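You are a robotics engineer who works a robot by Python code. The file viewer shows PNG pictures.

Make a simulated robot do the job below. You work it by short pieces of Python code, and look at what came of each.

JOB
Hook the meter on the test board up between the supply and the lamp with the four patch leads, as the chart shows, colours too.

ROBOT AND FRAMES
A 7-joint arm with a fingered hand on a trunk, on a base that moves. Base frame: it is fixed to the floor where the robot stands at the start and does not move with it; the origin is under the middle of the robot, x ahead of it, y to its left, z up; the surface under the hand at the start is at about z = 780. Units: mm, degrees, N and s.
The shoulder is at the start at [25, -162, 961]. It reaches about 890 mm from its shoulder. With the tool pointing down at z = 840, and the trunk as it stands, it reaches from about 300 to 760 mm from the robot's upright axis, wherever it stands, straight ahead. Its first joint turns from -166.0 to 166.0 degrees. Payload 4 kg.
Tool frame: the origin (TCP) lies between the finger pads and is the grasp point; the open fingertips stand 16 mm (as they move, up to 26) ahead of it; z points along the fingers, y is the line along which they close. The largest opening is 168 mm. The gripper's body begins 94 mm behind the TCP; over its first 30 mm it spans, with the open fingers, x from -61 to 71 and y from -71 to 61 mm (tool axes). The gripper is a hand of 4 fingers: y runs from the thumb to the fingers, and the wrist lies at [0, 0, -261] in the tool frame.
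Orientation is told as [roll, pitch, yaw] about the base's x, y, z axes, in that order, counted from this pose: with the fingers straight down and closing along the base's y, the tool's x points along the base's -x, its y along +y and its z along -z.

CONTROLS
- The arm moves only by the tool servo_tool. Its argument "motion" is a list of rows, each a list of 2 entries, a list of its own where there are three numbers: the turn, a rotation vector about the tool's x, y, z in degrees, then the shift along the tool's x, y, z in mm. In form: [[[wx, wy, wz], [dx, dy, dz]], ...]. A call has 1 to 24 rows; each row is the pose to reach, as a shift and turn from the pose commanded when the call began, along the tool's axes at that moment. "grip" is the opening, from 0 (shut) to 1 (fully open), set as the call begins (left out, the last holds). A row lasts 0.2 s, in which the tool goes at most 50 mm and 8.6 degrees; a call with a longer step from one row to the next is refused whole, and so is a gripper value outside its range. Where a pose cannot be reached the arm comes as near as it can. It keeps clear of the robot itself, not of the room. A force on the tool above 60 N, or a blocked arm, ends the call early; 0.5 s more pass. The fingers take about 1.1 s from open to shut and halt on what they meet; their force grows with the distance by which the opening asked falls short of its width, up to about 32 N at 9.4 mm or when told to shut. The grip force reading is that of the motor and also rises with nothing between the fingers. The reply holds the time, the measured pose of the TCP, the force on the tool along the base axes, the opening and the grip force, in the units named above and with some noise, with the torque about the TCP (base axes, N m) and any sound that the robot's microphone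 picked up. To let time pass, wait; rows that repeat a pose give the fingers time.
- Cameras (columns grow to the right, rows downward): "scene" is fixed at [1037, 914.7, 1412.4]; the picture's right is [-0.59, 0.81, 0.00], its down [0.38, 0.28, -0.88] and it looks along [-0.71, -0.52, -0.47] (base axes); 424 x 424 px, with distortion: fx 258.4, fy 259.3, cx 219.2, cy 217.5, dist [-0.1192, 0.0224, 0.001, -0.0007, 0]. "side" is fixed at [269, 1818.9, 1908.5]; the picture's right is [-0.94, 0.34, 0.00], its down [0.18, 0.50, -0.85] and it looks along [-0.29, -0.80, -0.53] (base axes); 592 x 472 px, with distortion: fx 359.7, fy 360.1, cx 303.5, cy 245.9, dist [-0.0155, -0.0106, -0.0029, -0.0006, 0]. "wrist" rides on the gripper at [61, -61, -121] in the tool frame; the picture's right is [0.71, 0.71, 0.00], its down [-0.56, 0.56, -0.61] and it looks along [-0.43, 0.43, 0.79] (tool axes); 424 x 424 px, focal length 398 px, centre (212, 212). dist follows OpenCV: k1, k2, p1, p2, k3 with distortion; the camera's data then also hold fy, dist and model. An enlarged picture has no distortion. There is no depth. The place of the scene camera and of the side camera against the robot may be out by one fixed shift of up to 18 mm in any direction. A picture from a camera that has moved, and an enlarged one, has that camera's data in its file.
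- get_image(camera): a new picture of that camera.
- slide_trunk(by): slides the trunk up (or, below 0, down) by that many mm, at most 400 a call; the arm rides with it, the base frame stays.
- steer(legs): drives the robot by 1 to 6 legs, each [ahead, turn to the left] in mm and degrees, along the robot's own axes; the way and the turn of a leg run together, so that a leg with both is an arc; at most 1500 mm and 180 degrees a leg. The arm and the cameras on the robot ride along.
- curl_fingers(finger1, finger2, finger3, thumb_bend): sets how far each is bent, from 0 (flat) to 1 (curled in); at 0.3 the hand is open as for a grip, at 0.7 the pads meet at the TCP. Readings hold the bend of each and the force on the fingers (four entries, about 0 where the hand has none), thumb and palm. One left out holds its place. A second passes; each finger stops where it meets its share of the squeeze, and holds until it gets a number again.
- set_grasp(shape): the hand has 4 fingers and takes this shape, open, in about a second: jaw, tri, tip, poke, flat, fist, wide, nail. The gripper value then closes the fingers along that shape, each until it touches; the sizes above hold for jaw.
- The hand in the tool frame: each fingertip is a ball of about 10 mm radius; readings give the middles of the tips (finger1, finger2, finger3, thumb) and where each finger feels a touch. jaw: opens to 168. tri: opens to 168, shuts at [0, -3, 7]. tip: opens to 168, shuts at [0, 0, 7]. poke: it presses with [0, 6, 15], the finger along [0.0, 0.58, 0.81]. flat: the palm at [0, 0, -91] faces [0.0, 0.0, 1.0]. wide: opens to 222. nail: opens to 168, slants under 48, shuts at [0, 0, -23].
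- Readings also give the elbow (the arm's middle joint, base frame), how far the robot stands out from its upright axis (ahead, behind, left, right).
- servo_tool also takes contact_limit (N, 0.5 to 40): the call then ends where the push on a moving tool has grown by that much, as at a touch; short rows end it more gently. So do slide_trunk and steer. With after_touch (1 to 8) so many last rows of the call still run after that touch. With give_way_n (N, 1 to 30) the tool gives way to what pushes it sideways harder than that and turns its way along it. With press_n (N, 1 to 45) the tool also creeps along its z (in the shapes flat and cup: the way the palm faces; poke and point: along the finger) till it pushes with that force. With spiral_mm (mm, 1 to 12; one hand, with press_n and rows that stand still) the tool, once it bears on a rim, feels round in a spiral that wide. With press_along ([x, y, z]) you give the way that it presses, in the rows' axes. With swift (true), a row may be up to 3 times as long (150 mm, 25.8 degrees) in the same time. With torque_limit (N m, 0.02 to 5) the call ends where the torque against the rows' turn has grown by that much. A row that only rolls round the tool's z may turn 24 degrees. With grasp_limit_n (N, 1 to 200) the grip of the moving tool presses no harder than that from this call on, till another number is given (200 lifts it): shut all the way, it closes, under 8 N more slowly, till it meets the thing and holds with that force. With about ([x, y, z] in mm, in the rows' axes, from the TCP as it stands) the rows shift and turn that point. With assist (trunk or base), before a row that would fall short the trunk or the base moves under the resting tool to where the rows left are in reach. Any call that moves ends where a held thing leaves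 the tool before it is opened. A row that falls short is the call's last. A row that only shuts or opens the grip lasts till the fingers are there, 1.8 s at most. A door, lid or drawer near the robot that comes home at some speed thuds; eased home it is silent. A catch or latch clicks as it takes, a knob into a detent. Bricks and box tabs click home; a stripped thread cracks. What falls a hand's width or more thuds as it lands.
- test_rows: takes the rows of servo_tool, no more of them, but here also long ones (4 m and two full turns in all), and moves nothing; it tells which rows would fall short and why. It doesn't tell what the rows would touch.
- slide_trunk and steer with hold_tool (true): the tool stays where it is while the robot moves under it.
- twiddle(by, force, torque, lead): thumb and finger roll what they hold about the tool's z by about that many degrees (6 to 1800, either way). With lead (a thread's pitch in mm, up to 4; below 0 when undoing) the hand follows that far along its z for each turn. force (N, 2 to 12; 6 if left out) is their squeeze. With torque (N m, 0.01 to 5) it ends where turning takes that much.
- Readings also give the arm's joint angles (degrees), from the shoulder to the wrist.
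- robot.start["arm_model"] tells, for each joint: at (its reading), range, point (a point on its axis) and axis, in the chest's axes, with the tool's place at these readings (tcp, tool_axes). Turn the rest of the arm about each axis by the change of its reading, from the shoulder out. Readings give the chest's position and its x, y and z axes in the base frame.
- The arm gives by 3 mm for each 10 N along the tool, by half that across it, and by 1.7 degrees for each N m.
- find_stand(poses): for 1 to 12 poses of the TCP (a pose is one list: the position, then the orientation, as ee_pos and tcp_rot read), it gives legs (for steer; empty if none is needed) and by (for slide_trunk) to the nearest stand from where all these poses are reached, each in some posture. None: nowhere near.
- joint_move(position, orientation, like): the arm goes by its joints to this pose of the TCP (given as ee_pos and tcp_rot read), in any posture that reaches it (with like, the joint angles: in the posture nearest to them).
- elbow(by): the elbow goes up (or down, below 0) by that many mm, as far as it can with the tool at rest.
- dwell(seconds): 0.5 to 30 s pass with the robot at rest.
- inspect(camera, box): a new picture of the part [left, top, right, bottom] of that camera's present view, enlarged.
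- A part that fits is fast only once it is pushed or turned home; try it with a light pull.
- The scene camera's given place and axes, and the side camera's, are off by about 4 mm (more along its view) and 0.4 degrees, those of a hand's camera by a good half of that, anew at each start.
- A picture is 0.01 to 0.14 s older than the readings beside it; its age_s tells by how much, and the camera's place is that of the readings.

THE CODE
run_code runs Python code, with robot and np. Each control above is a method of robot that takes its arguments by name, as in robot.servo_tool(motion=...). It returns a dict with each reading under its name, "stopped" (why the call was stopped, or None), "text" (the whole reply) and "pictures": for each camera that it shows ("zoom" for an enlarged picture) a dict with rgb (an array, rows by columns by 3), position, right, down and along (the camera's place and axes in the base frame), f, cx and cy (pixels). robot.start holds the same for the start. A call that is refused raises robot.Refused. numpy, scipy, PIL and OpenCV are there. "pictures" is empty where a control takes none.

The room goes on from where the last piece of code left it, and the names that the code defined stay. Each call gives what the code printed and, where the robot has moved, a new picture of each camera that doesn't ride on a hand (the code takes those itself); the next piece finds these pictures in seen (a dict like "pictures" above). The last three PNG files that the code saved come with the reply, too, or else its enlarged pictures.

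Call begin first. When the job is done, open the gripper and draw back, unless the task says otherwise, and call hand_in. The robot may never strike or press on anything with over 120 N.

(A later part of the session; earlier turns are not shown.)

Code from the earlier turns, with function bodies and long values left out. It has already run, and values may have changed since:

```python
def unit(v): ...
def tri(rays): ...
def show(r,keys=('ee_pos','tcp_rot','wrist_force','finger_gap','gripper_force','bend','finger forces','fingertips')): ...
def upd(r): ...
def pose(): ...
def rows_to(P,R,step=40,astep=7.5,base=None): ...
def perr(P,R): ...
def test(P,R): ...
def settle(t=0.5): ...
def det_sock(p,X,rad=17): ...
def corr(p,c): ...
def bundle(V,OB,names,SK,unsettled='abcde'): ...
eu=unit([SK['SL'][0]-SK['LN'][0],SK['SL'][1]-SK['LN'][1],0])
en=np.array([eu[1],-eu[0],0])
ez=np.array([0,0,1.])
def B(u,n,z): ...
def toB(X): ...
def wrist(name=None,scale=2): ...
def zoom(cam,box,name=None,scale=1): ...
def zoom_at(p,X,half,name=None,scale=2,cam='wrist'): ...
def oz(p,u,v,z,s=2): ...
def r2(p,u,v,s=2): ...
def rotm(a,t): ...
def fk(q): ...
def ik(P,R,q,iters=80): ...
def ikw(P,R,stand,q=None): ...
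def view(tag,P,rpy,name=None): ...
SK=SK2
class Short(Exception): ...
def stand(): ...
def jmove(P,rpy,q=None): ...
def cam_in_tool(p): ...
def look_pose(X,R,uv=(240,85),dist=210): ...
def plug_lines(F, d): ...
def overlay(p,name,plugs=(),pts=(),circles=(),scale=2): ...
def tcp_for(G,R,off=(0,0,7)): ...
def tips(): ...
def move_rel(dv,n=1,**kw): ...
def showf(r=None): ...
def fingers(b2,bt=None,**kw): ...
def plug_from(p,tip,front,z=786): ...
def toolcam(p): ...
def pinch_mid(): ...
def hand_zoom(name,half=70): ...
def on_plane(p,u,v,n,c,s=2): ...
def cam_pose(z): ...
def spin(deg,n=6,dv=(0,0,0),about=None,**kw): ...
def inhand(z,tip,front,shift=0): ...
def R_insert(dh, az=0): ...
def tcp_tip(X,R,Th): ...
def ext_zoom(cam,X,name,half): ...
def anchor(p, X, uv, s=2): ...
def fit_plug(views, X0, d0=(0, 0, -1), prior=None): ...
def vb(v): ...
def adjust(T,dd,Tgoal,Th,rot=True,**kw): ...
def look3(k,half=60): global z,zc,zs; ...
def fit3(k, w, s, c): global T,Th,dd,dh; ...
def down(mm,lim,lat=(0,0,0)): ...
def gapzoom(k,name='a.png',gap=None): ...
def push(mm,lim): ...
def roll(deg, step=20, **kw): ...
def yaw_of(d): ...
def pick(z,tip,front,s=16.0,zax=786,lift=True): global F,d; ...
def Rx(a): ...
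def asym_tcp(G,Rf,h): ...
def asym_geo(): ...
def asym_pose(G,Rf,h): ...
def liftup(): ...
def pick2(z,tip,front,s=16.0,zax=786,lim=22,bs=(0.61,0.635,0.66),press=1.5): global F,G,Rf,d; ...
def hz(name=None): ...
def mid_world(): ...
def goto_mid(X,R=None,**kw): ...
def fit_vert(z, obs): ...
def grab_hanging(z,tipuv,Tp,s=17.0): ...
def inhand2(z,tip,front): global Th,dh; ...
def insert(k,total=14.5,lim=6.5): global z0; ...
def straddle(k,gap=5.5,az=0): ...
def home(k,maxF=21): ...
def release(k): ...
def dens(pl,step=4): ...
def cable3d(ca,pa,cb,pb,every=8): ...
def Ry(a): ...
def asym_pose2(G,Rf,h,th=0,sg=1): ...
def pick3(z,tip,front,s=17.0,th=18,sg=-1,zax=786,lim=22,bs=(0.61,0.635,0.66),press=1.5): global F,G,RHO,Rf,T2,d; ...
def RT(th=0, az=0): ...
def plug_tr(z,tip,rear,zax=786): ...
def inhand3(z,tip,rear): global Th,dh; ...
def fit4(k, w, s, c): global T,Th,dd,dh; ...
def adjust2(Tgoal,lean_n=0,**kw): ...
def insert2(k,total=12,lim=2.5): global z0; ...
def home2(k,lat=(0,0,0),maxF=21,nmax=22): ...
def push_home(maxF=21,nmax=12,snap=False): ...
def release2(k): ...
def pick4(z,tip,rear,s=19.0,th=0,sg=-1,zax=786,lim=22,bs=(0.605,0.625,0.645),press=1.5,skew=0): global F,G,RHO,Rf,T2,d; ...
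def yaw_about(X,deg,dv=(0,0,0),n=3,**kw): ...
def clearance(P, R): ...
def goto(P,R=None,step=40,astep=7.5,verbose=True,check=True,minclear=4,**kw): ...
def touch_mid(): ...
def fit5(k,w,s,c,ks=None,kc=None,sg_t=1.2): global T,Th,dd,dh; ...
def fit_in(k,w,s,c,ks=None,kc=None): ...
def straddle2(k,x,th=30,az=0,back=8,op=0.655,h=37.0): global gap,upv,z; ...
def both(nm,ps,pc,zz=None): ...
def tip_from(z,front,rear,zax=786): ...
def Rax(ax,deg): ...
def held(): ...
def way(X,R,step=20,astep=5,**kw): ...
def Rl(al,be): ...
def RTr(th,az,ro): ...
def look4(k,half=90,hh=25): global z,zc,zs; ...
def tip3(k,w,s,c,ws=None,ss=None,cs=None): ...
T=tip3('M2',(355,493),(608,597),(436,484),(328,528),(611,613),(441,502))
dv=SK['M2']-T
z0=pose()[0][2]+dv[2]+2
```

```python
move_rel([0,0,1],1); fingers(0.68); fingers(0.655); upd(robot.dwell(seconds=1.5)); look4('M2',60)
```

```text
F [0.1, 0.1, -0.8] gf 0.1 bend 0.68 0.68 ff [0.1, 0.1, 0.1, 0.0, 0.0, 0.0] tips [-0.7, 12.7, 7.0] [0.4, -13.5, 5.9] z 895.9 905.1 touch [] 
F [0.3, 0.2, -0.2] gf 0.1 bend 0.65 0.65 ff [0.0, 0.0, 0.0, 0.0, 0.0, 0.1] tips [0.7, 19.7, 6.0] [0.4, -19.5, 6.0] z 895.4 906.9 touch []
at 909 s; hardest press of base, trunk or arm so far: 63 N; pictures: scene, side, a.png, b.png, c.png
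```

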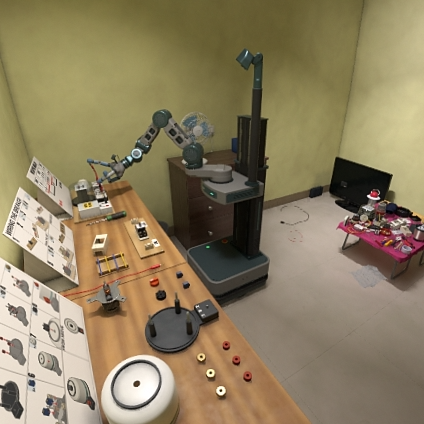

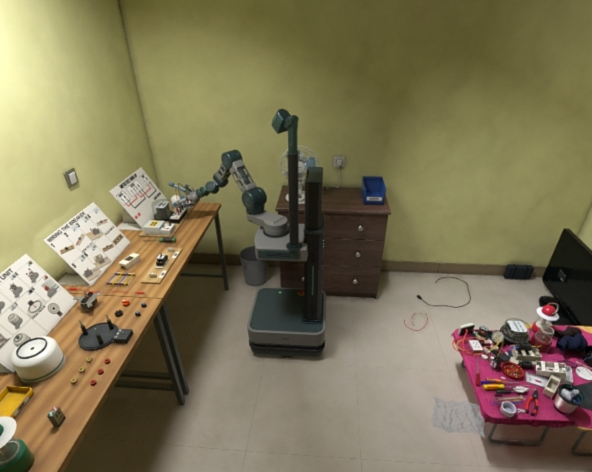

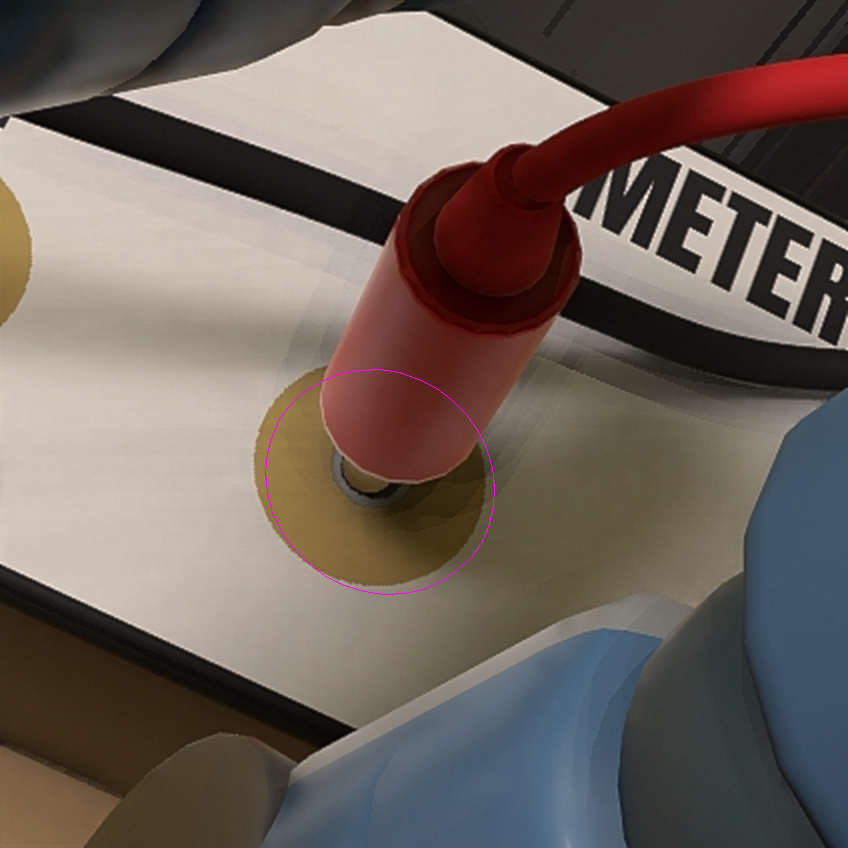

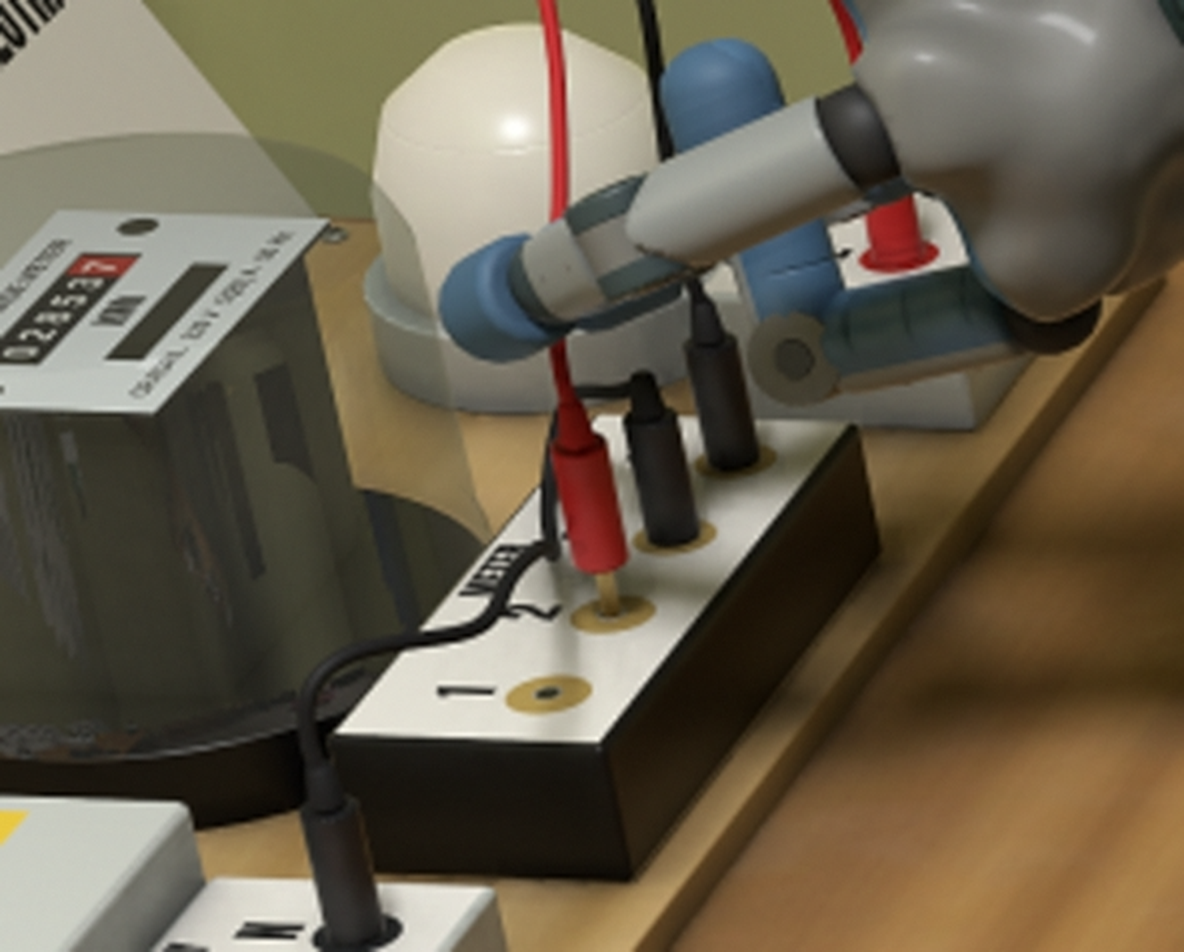

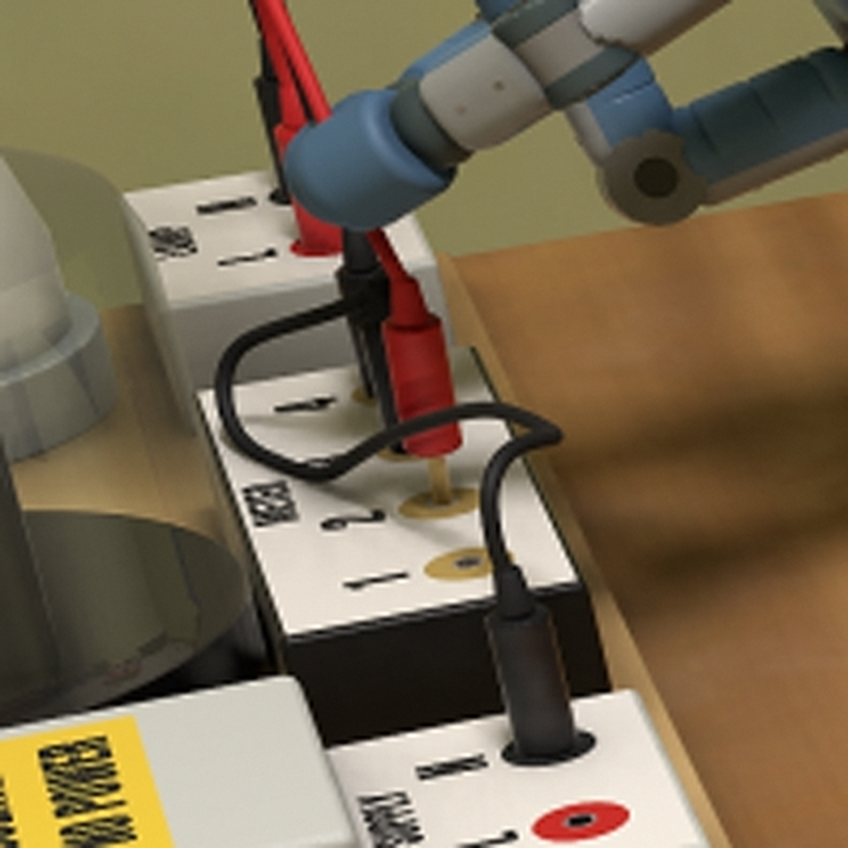

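```python
x=fit_in('M2',((371,470),[(489,246),(528,175)]),((611,613),(571,402)),((441,502),(405,280)))
move_rel(-28*en,7); 
R=RT(30,-10); X=SK['M2']+[0,0,51]
goto(tcp_for(X-26*unit(R[:,2]*[1,1,0]),R),R,6,3,contact_limit=3); upd(robot.dwell(seconds=1)); showf(); look4('M2',100)
```

```text
top leans (u,n) deg [ 5.4 -3.2] depth 3.3 rms 0.27
goto [ 297.2 -434.8  878.4] err [-0.2  1.7  0.5] 0.1 F [-0.7, 0.1, 0.5] q [21.5, 7.8, 23.7, 130.0, -19.3, -30.9, 70.0] 
F [-0.6, 0.2, 0.1] gf 0.1 bend 0.65 0.65 ff [0.0, 0.1, 0.0, 0.1, 0.0, 0.1] tips [0.7, 19.7, 6.0] [0.4, -19.5, 6.0] z 876.1 875.8 touch []
at 913 s; hardest press of base, trunk or arm so far: 63 N; pictures: scene, side, a.png, b.png, c.png
```

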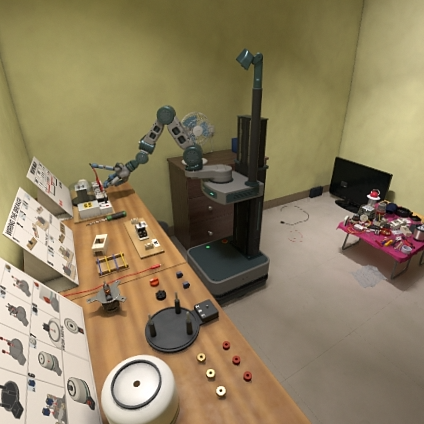

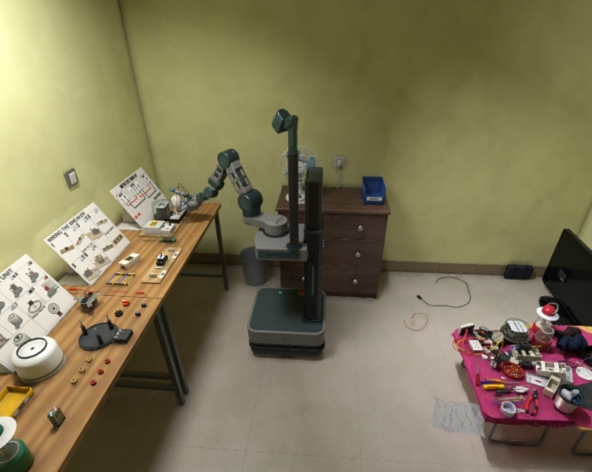

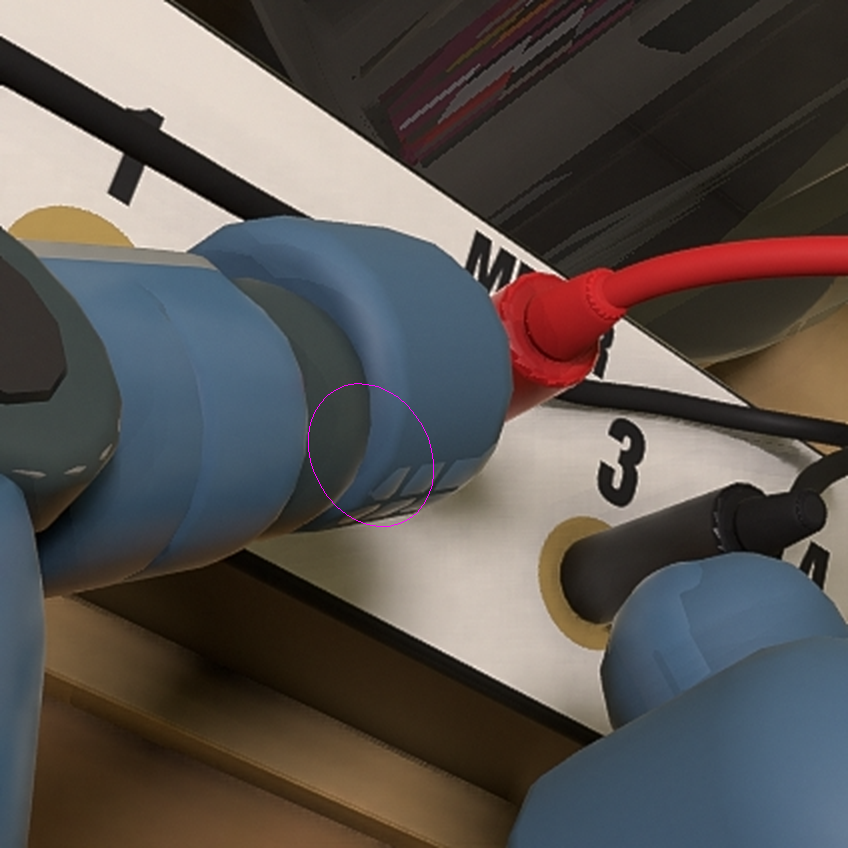

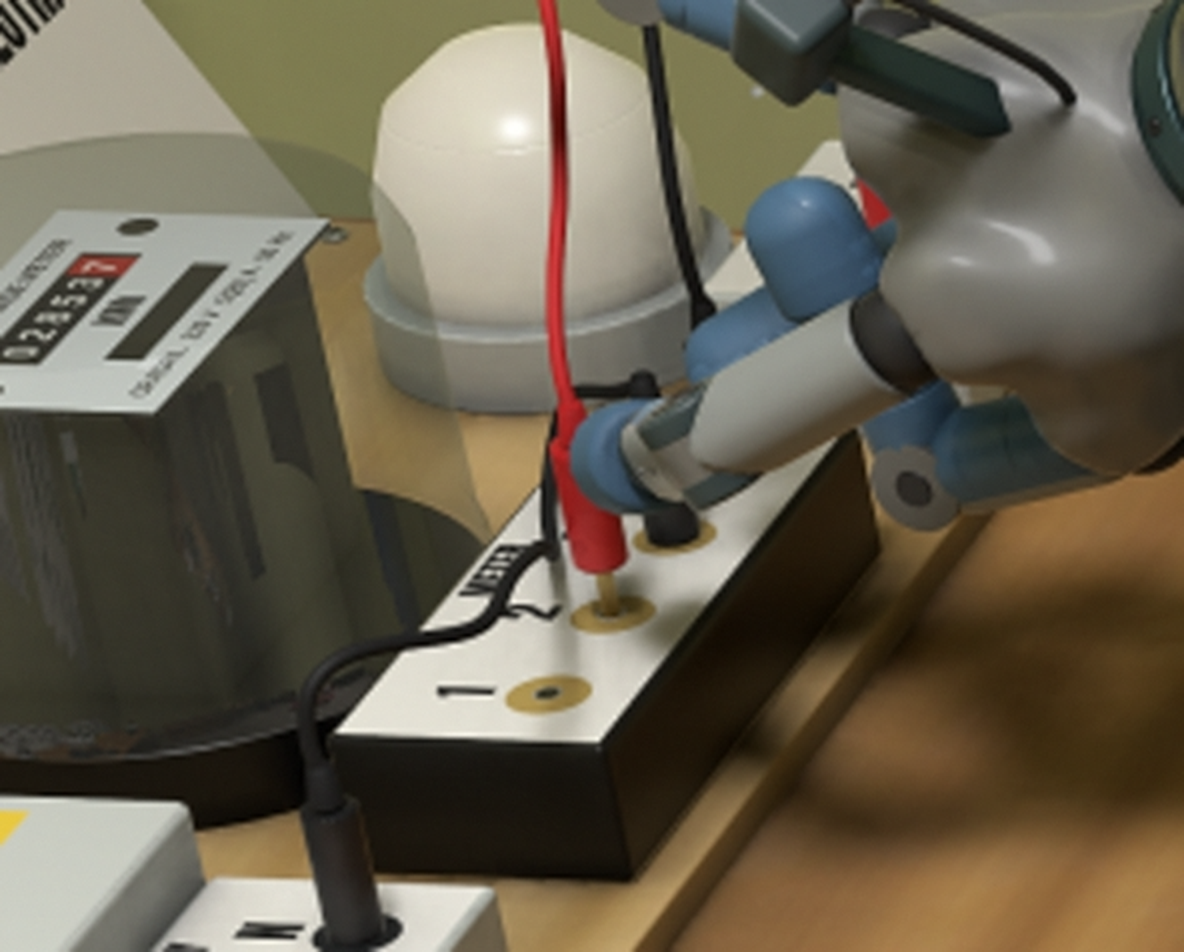

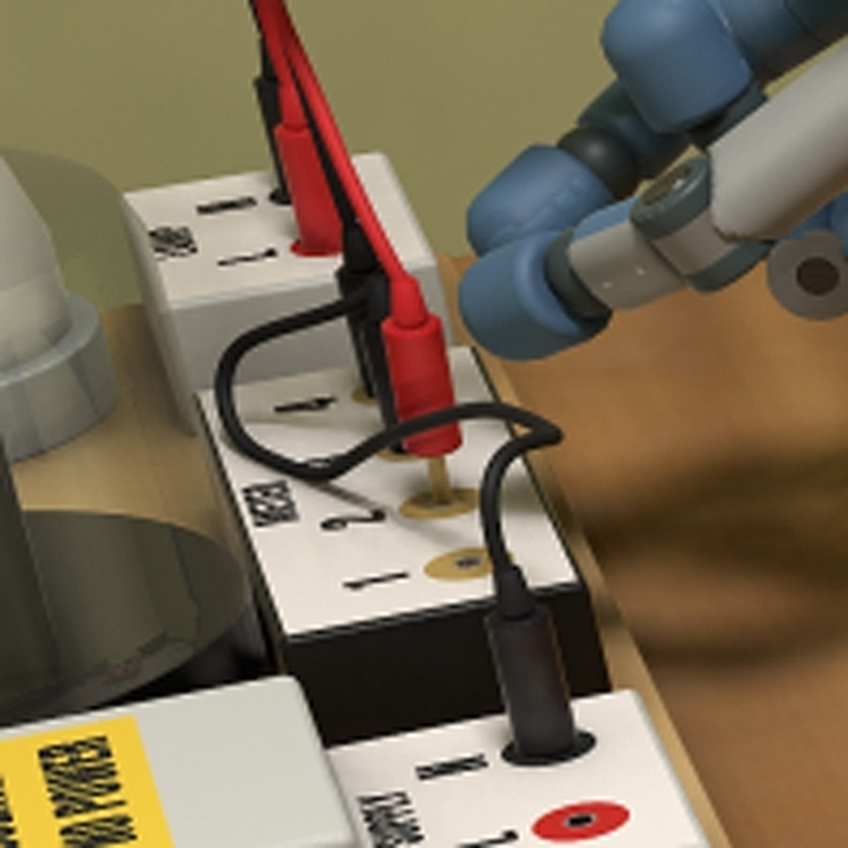

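```python
straddle2('M2',x,az=-10,back=12)
```

```text
F [-0.3, -0.1, 0.1] gf 0.1 bend 0.65 0.65 ff [0.0, 0.0, 0.0, 0.0, 0.0, 0.0] tips [0.7, 19.7, 6.0] [0.4, -19.5, 6.0] z 878.9 878.6 touch [] 
goto [ 308.2 -437.1  878.7] err [ 0.2 -0.2  0.2] 0.1 F [-0.4, -0.3, -0.2] q [20.1, 8.3, 24.6, 127.8, -18.1, -30.0, 71.5] 
goto [ 318.2 -443.7  878.7] err [ 0.1 -0.2  0.4] 0.1 F [0.7, -0.4, 0.7] q [19.4, 8.4, 26.1, 125.1, -17.3, -28.9, 72.5] 
F [0.2, 1.5, -0.4] gf 0.1 bend 0.65 0.65 ff [0.0, 0.0, 0.0, 0.1, 0.0, 0.0] tips [0.7, 19.7, 6.0] [0.4, -19.5, 6.0] z 876.1 875.8 touch [] 
mid-target [ 0.1 -0.8  0.7] mid-socket [ 5.  -3.7 52.1]
at 918 s; hardest press of base, trunk or arm so far: 63 N; pictures: scene, side, a.png, b.png, c.png
```

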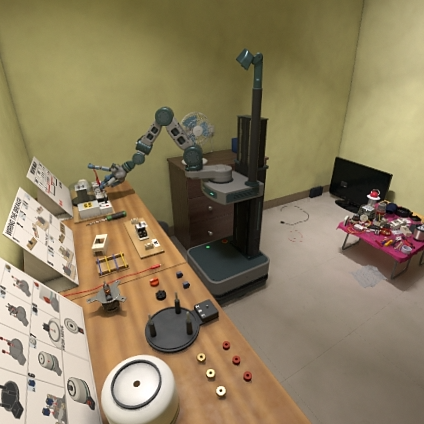

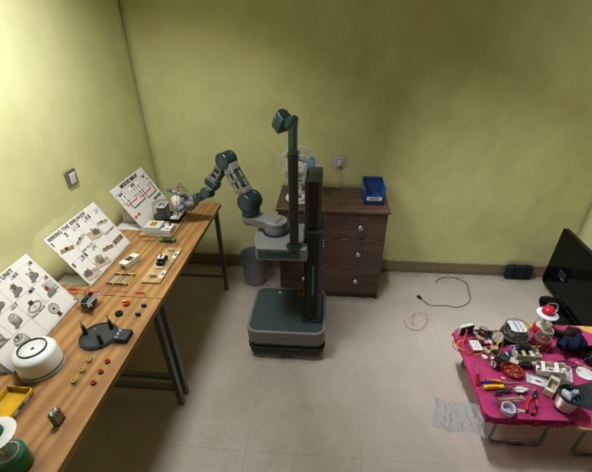

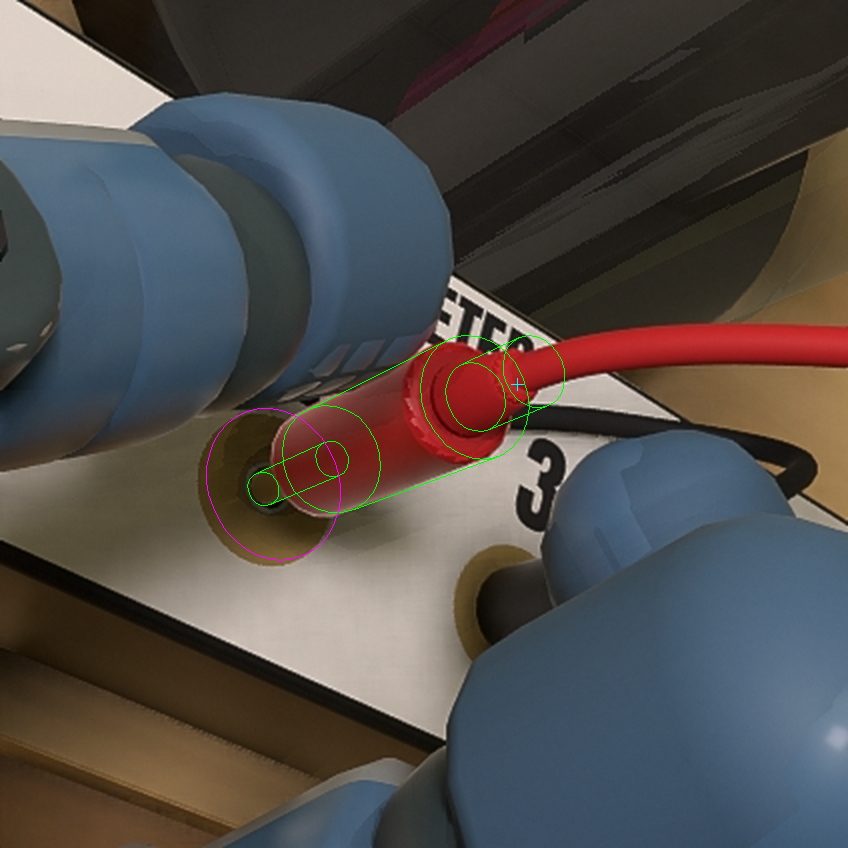

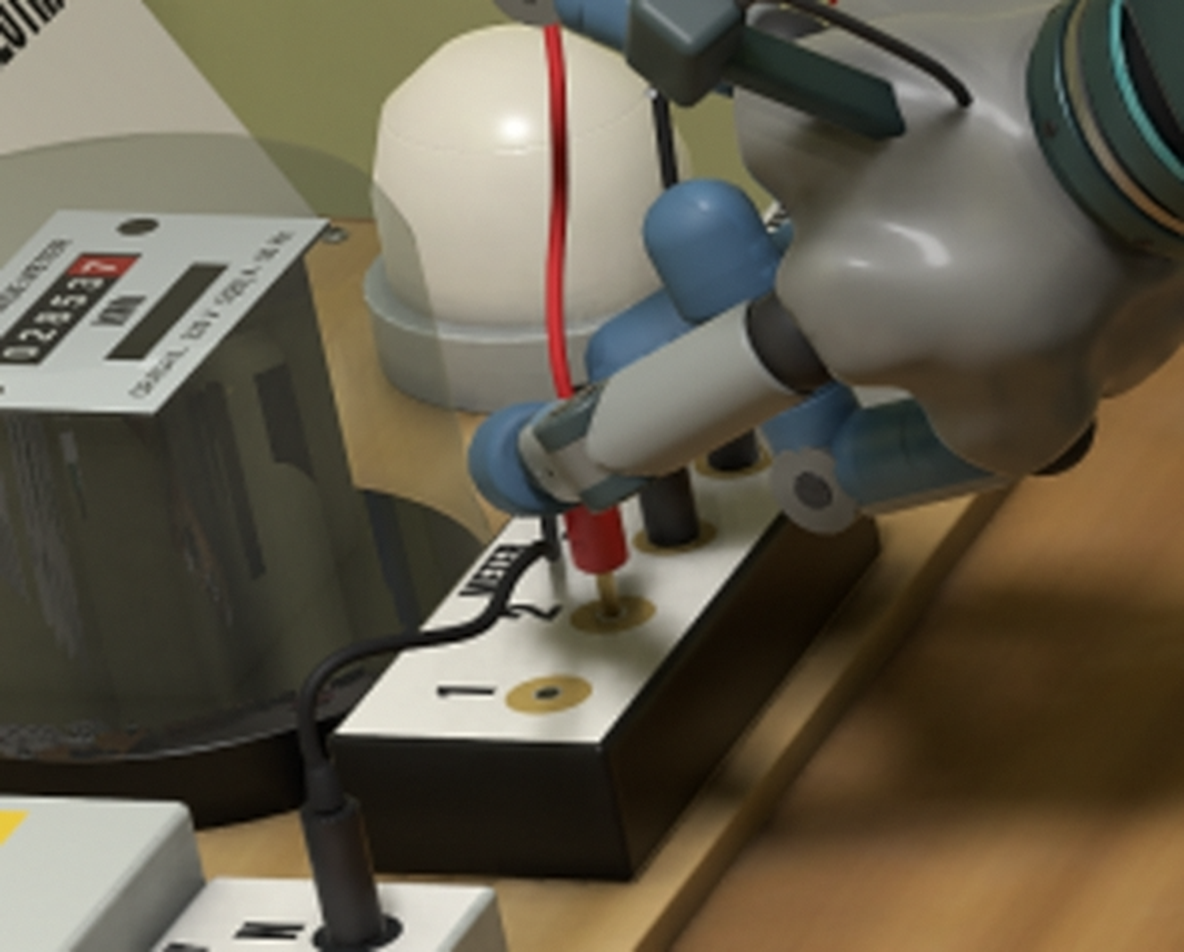

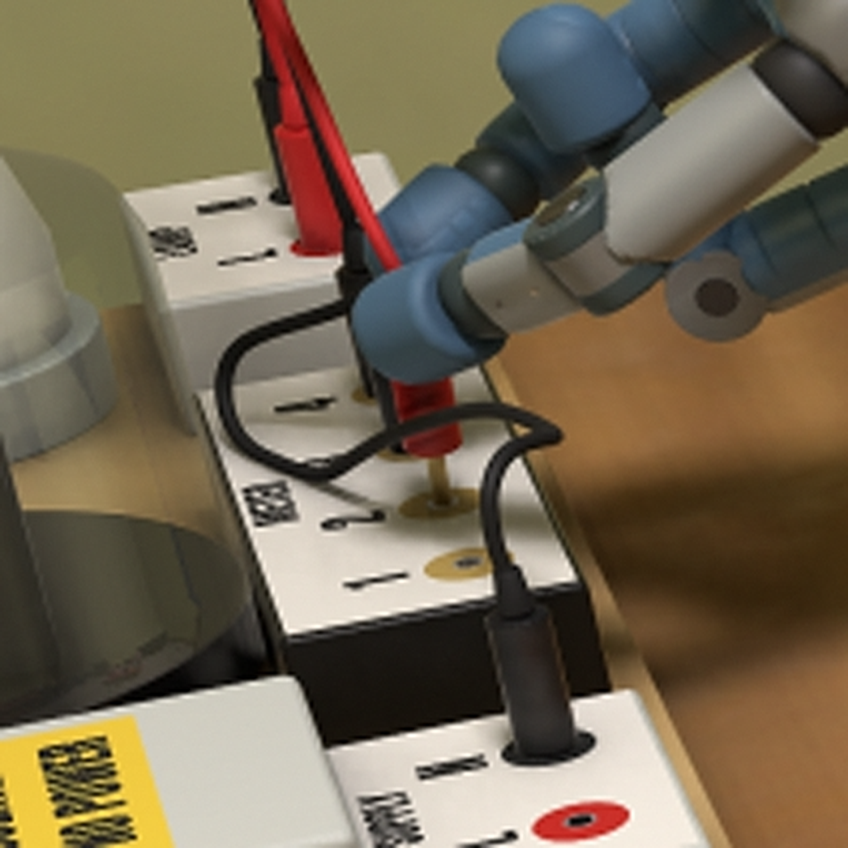

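```python
upd(robot.servo_tool(motion=[[[0,0,0],[0,0,0]]],grasp_limit_n=200))
fingers(0.70); settle(0.5); showf()
move_rel(-4.0*eu+3.0*en,4); settle(); showf(); print(vb(mid_world()-SK['M2']))
sn=push_home(nmax=18)
```

```text
F [0.0, 0.0, 0.4] gf 4.7 bend 0.69 0.7 ff [0.0, 5.4, 0.1, 0.0, 4.7, 0.0] tips [0.3, 9.8, 8.1] [0.2, -10.3, 8.4] z 874.0 873.8 touch [[-1.0, 4.4, 11.4], [1.4, -3.3, 10.5]] 
F [-0.2, -0.3, 1.1] gf 4.5 bend 0.69 0.7 ff [0.0, 5.5, 0.0, 0.0, 4.1, 0.0] tips [0.5, 11.3, 7.9] [-0.1, -8.1, 6.2] z 874.2 874.5 touch [[-1.4, 5.3, 11.7], [0.8, -0.7, 9.1]] 
F [-0.2, 0.6, 0.3] gf 4.1 bend 0.69 0.71 ff [0.1, 4.7, 0.1, 0.0, 4.2, 0.0] tips [0.5, 11.3, 7.9] [-0.1, -8.1, 6.2] z 873.9 874.2 touch [[0.0, 4.5, 11.1], [1.1, -0.6, 9.2]] 
[ 0.8 -0.3 50.2]
tipz 49.7 50.0 Fb [0.7 1.6 2.8] ff [0.0, 5.2, 0.0, 0.0, 4.5, 0.1] [0.5, 11.3, 7.9] [-0.1, -8.1, 6.2]  []
tipz 49.2 49.5 Fb [-0.4  0.1  2.8] ff [0.0, 5.4, 0.0, 0.0, 4.8, 0.0] [0.5, 11.3, 7.9] [-0.1, -8.1, 6.2]  []
tipz 49.3 49.5 Fb [ 0.1 -0.6  5.8] ff [0.0, 6.3, 0.0, 0.1, 5.4, 0.0] [0.5, 11.3, 7.9] [-0.1, -8.1, 6.2]  []
tipz 45.3 45.6 Fb [-0.5 -0.4  4. ] ff [0.0, 5.6, 0.0, 0.0, 5.1, 0.0] [0.5, 11.3, 7.9] [-0.1, -8.1, 6.2]  []
tipz 44.2 44.6 Fb [ 0.7 -2.4  6.3] ff [0.1, 6.9, 0.0, 0.0, 6.1, 0.0] [0.5, 11.3, 7.9] [-0.1, -8.1, 6.2]  []
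tipz 43.8 43.4 Fb [-0.4 -1.8  5.8] ff [0.0, 2.8, 0.0, 0.0, 3.6, 0.1] [0.5, 10.3, 7.5] [0.1, -10.3, 7.6]  []
tipz 43.0 43.2 Fb [-0.2 -3.   7.8] ff [0.0, 7.7, 0.0, 0.0, 3.4, 0.0] [0.5, 10.3, 7.5] [0.2, -10.8, 6.5]  []
tipz 40.1 42.1 Fb [ 1.4 -1.9 10.1] ff [0.1, 10.3, 0.1, 0.0, 8.1, 0.1] [-0.4, 12.6, 9.8] [-0.6, -5.3, 5.3]  []
tipz 36.2 33.7 Fb [-2.5 -3.2  5.1] ff [0.0, 7.8, 0.1, 0.0, 3.9, 0.1] [-0.1, 7.8, 5.2] [-0.3, -17.4, 10.0]  []
tipz 31.9 36.0 Fb [ 5.6 -5.4  3.2] ff [0.0, 9.3, 0.0, 0.1, 15.8, 0.1] [-0.2, 20.2, 10.4] [0.1, -2.2, 2.7]  []
tipz 30.8 30.2 Fb [ 2.9  0.9 -0.2] ff [0.0, 10.9, 0.0, 0.1, 13.7, 0.0] [0.2, 12.3, 7.6] [0.0, -13.1, 8.7] stopped in row 2: the held thing left the tool; th []
SNAP False
at 931 s; hardest press of base, trunk or arm so far: 63 N; pictures: scene, side
```

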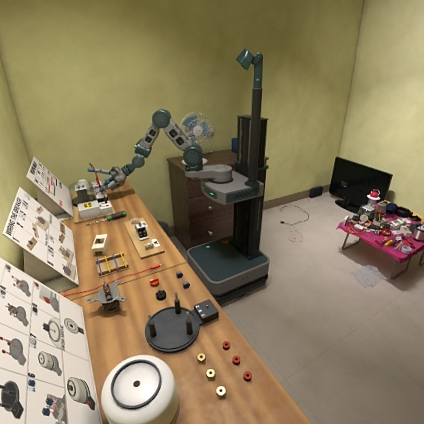

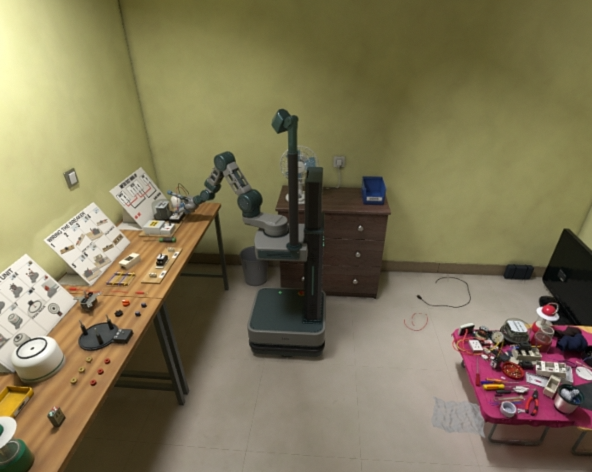

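```python
look4('M2',90); fingers(0.655); settle(0.5)
p=wrist(); z=zoom_at(p,SK['M2']+[0,0,18],90); overlay(z,'a.png',pts=[mid_world()],circles=[(SK['M2'],9)])
zs=ext_zoom('side',SK['M2']+[0,0,25],'b.png',14); zc=ext_zoom('scene',SK['M2']+[0,0,25],'c.png',14); print(vb(mid_world()-SK['M2']))
```

```text
F [0.0, 0.3, 0.3] gf 0.1 bend 0.66 0.65 ff [0.0, 0.0, 0.0, 0.1, 0.0, 0.0] tips [0.3, 19.1, 5.7] [-0.3, -20.9, 6.8] z 855.4 854.3 touch [] 
[-1.7 -0.5 31.3]
at 933 s; hardest press of base, trunk or arm so far: 63 N; pictures: scene, side, a.png, b.png, c.png
```

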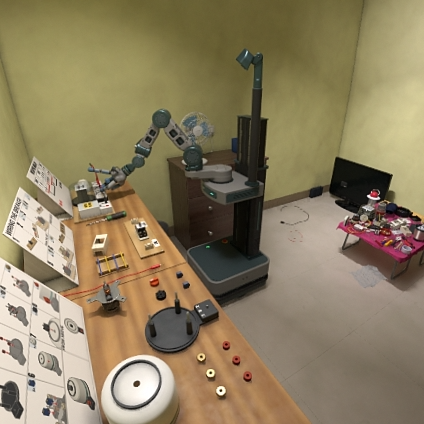

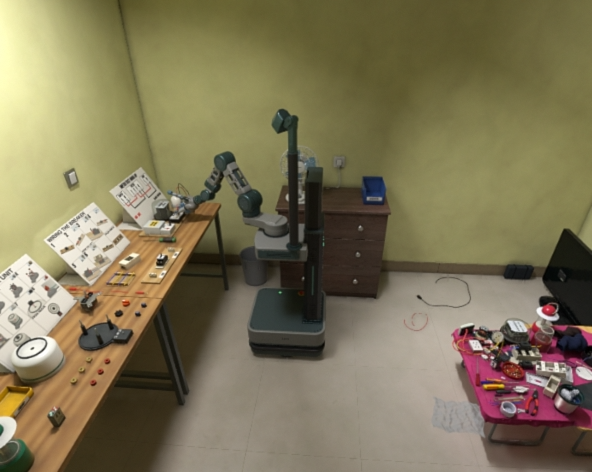

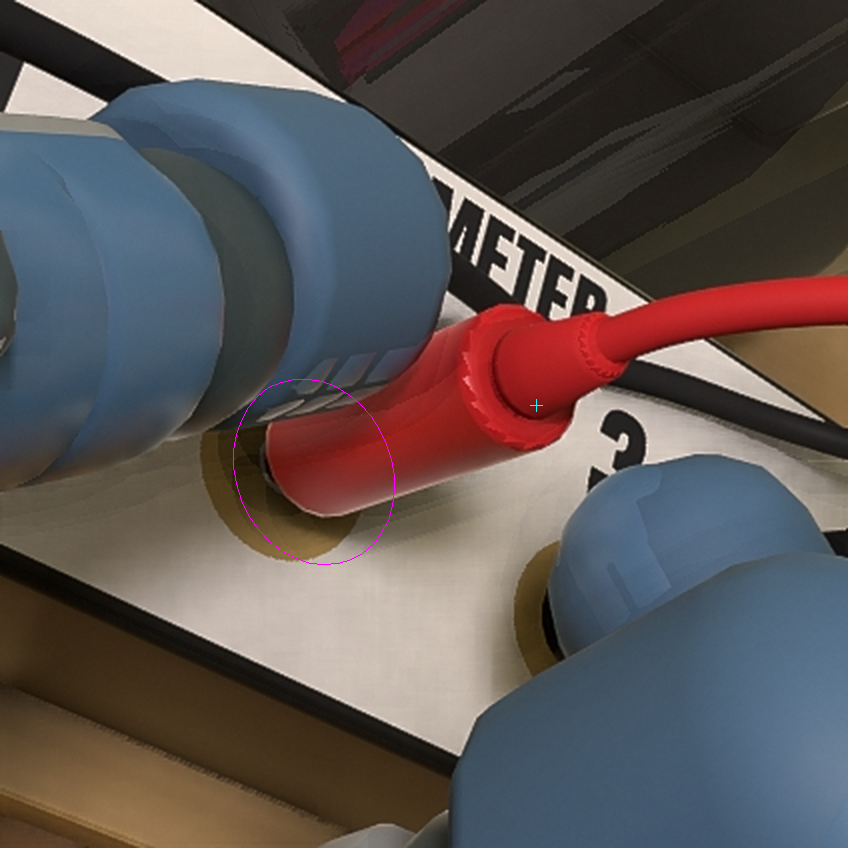

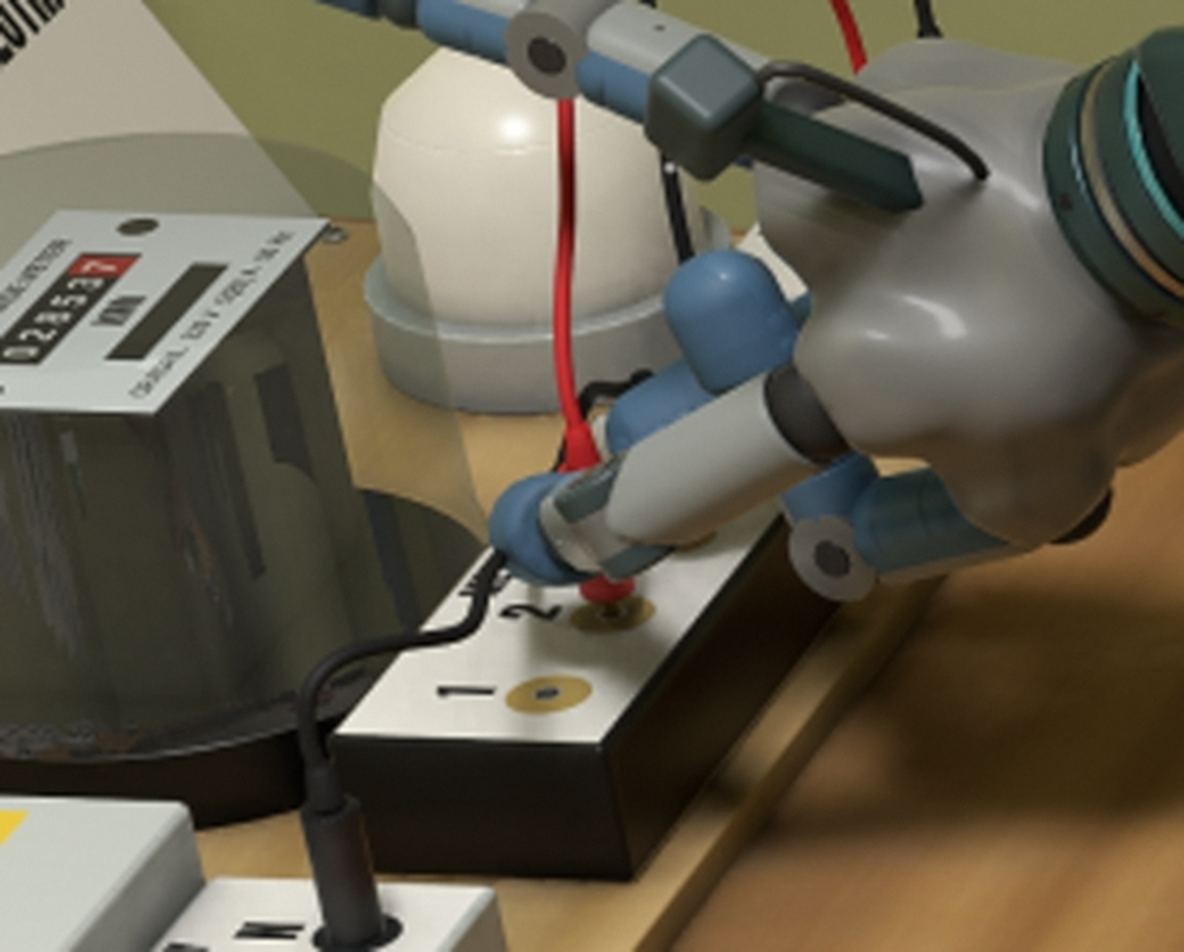

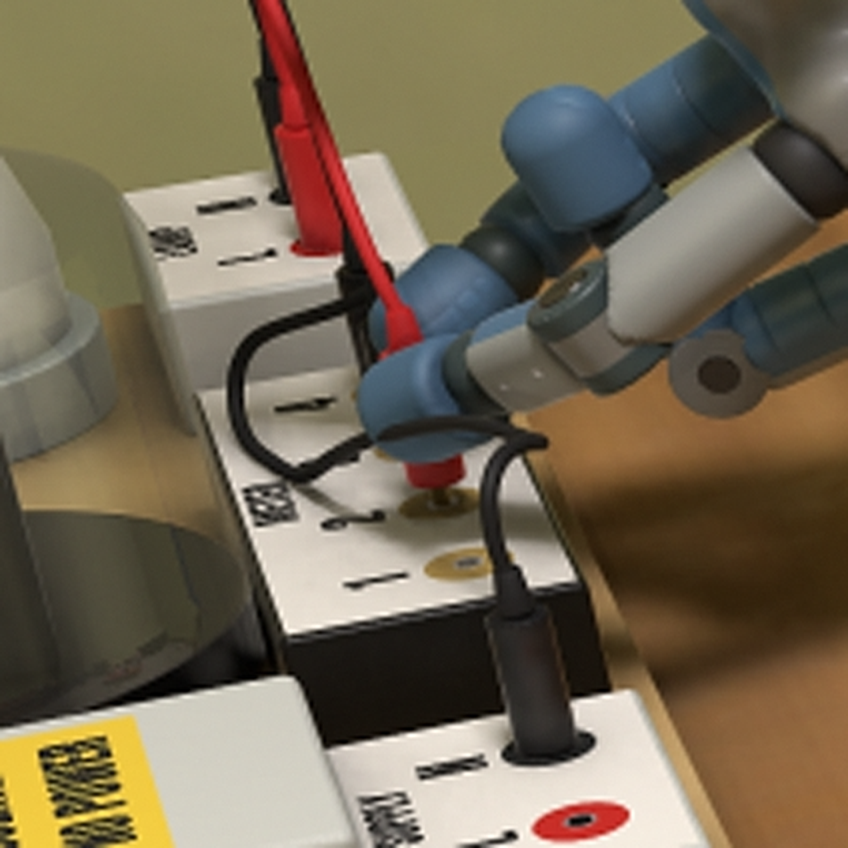

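```python
x=fit_in('M2',((281,468),[(520,377),(603,343)]),((611,613),(578,425)),((441,502),(399,308)))
S_=SK['M2']; upv=unit(ez+x[0]*eu+x[1]*en); gap=x[2]-39
R=RT(30,-10); X=S_+upv*(gap+37.5)+1.8*en+0.8*eu
goto(tcp_for(X,R),R,4,4,contact_limit=3); settle(); showf(); print('mid-target',vb(mid_world()-X),'mid-socket',vb(mid_world()-S_))
p=wrist(); z=zoom_at(p,S_+[0,0,gap+15],100); overlay(z,'a.png',[(S_+upv*gap,-upv)],pts=[mid_world()],circles=[(S_,9)])
ext_zoom('side',S_+[0,0,25],'b.png',14); ext_zoom('scene',S_+[0,0,25],'c.png',14)
```

```text
top leans (u,n) deg [ 0.3 -1.1] depth 11.4 rms 0.35
goto [ 320.1 -448.7  871.4] err [ 0.8 -1.   0. ] 0.1 F [-0.4, 0.3, 1.0] q [19.4, 8.6, 27.9, 123.8, -17.5, -29.3, 72.3] 
F [-0.4, 0.2, -0.1] gf 0.1 bend 0.65 0.65 ff [0.1, 0.0, 0.0, 0.0, 0.0, 0.0] tips [0.3, 19.1, 5.7] [0.3, -19.8, 6.8] z 868.6 868.1 touch [] 
mid-target [ 1.  -1.6  0.4] mid-socket [ 2.1 -0.6 44.5]
at 935 s; hardest press of base, trunk or arm so far: 63 N; pictures: scene, side, a.png, b.png, c.png
```

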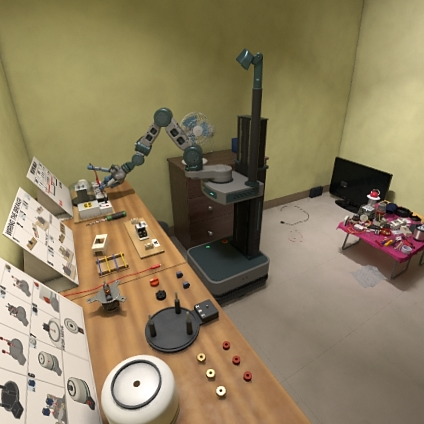

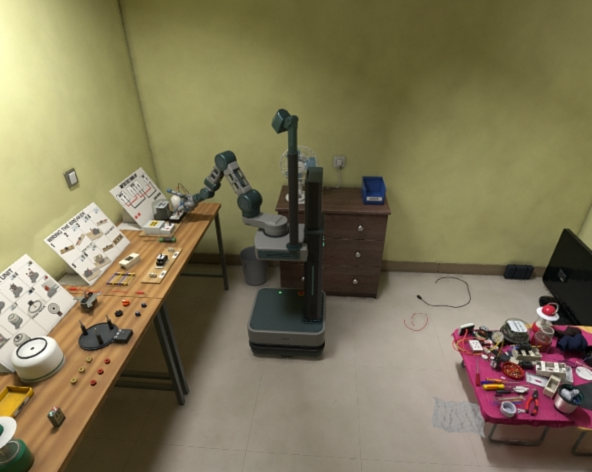

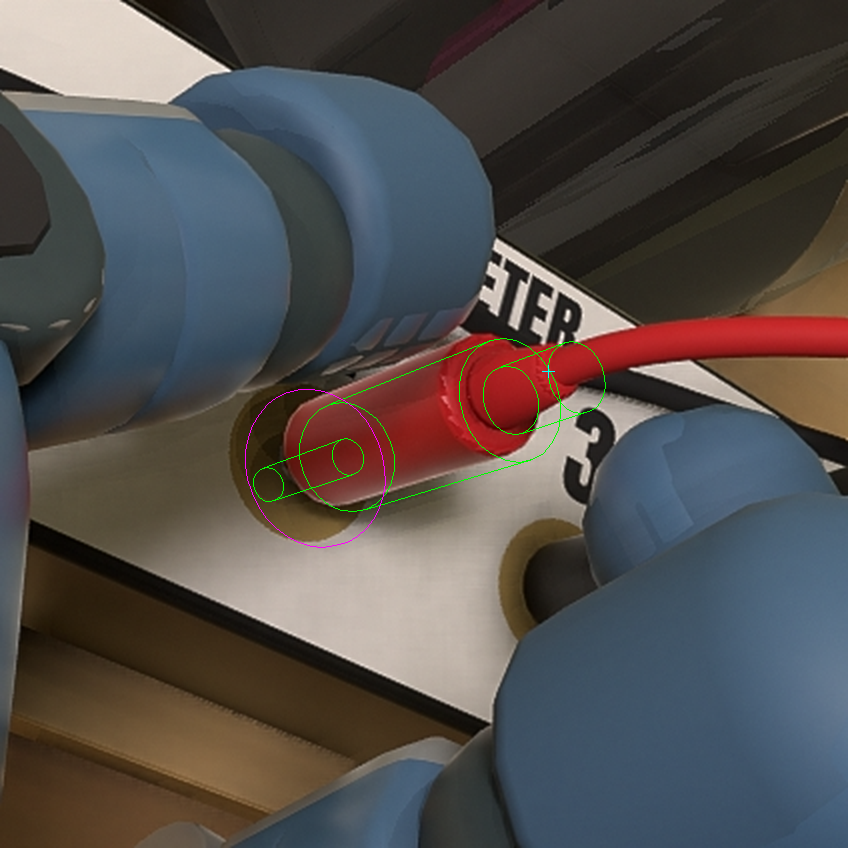

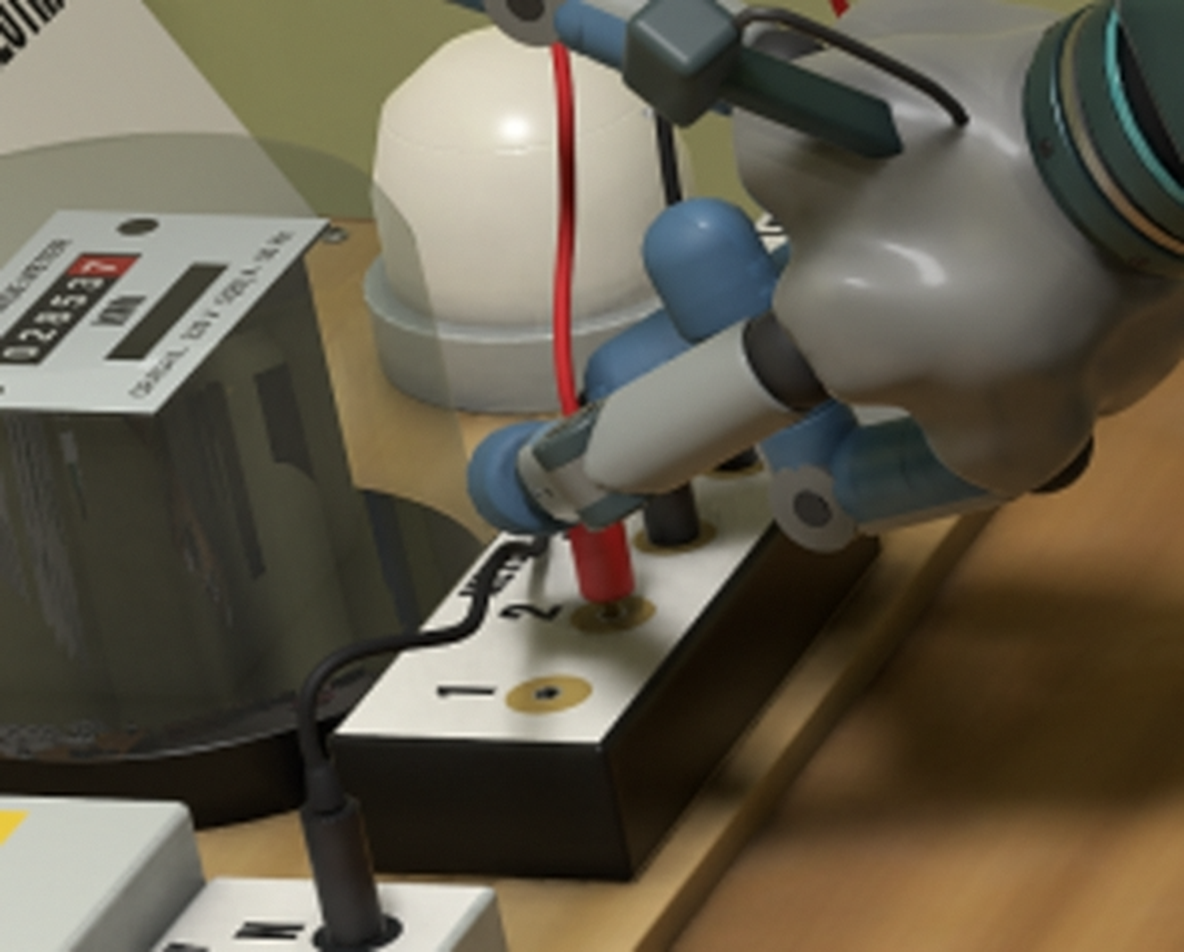

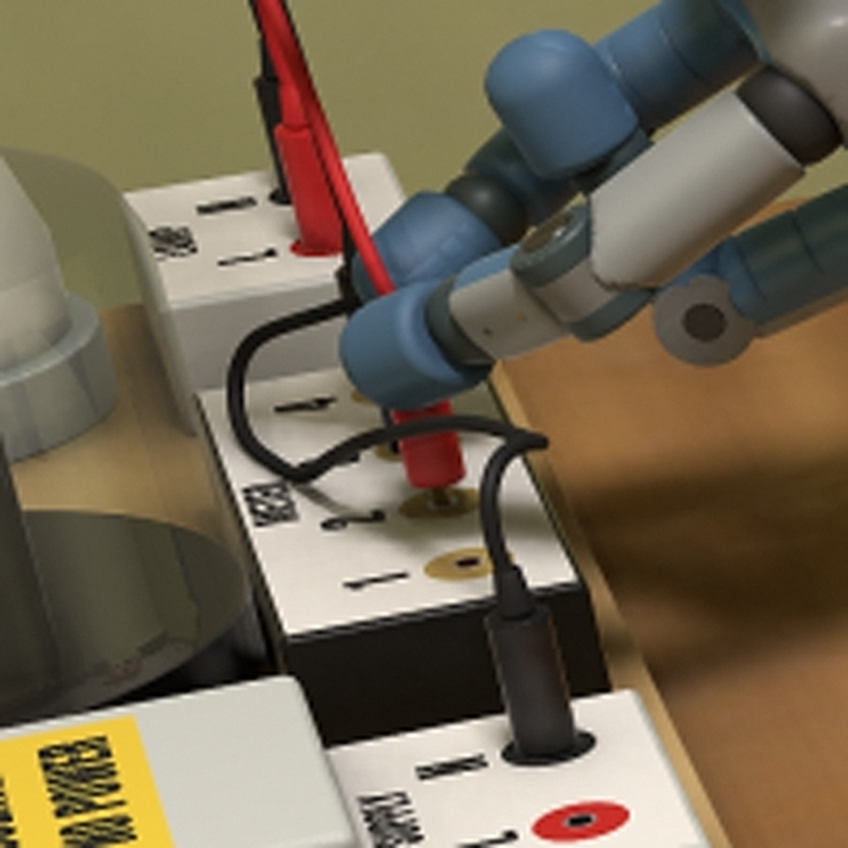

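```python
move_rel(1.6*en-0.3*ez,2); settle()
fingers(0.70); 
for i in range(3): settle(0.4); showf()
print(vb(mid_world()-S_))
```

```text
F [0.5, -0.5, 0.7] gf 5.4 bend 0.69 0.7 ff [0.0, 5.8, 0.1, 0.1, 5.6, 0.0] tips [-0.3, 10.9, 8.0] [-0.4, -11.1, 7.6] z 866.3 866.4 touch [[-1.3, 3.1, 8.6], [-1.3, -2.7, 6.2]] 
Traceback (most recent call last):
  File "code190", line 3, in <module>
    for i in range(3): settle(0.4); showf()
                       ~~~~~~^^^^^
  File "code12", line 2, in settle
    def settle(t=0.5): return upd(robot.dwell(seconds=t))
                                  ~~~~~~~~~~~^^^^^^^^^^^
Refused: 0.4 is not a number from 0.5 to 30
at 937 s; hardest press of base, trunk or arm so far: 63 N; pictures: scene, side
```

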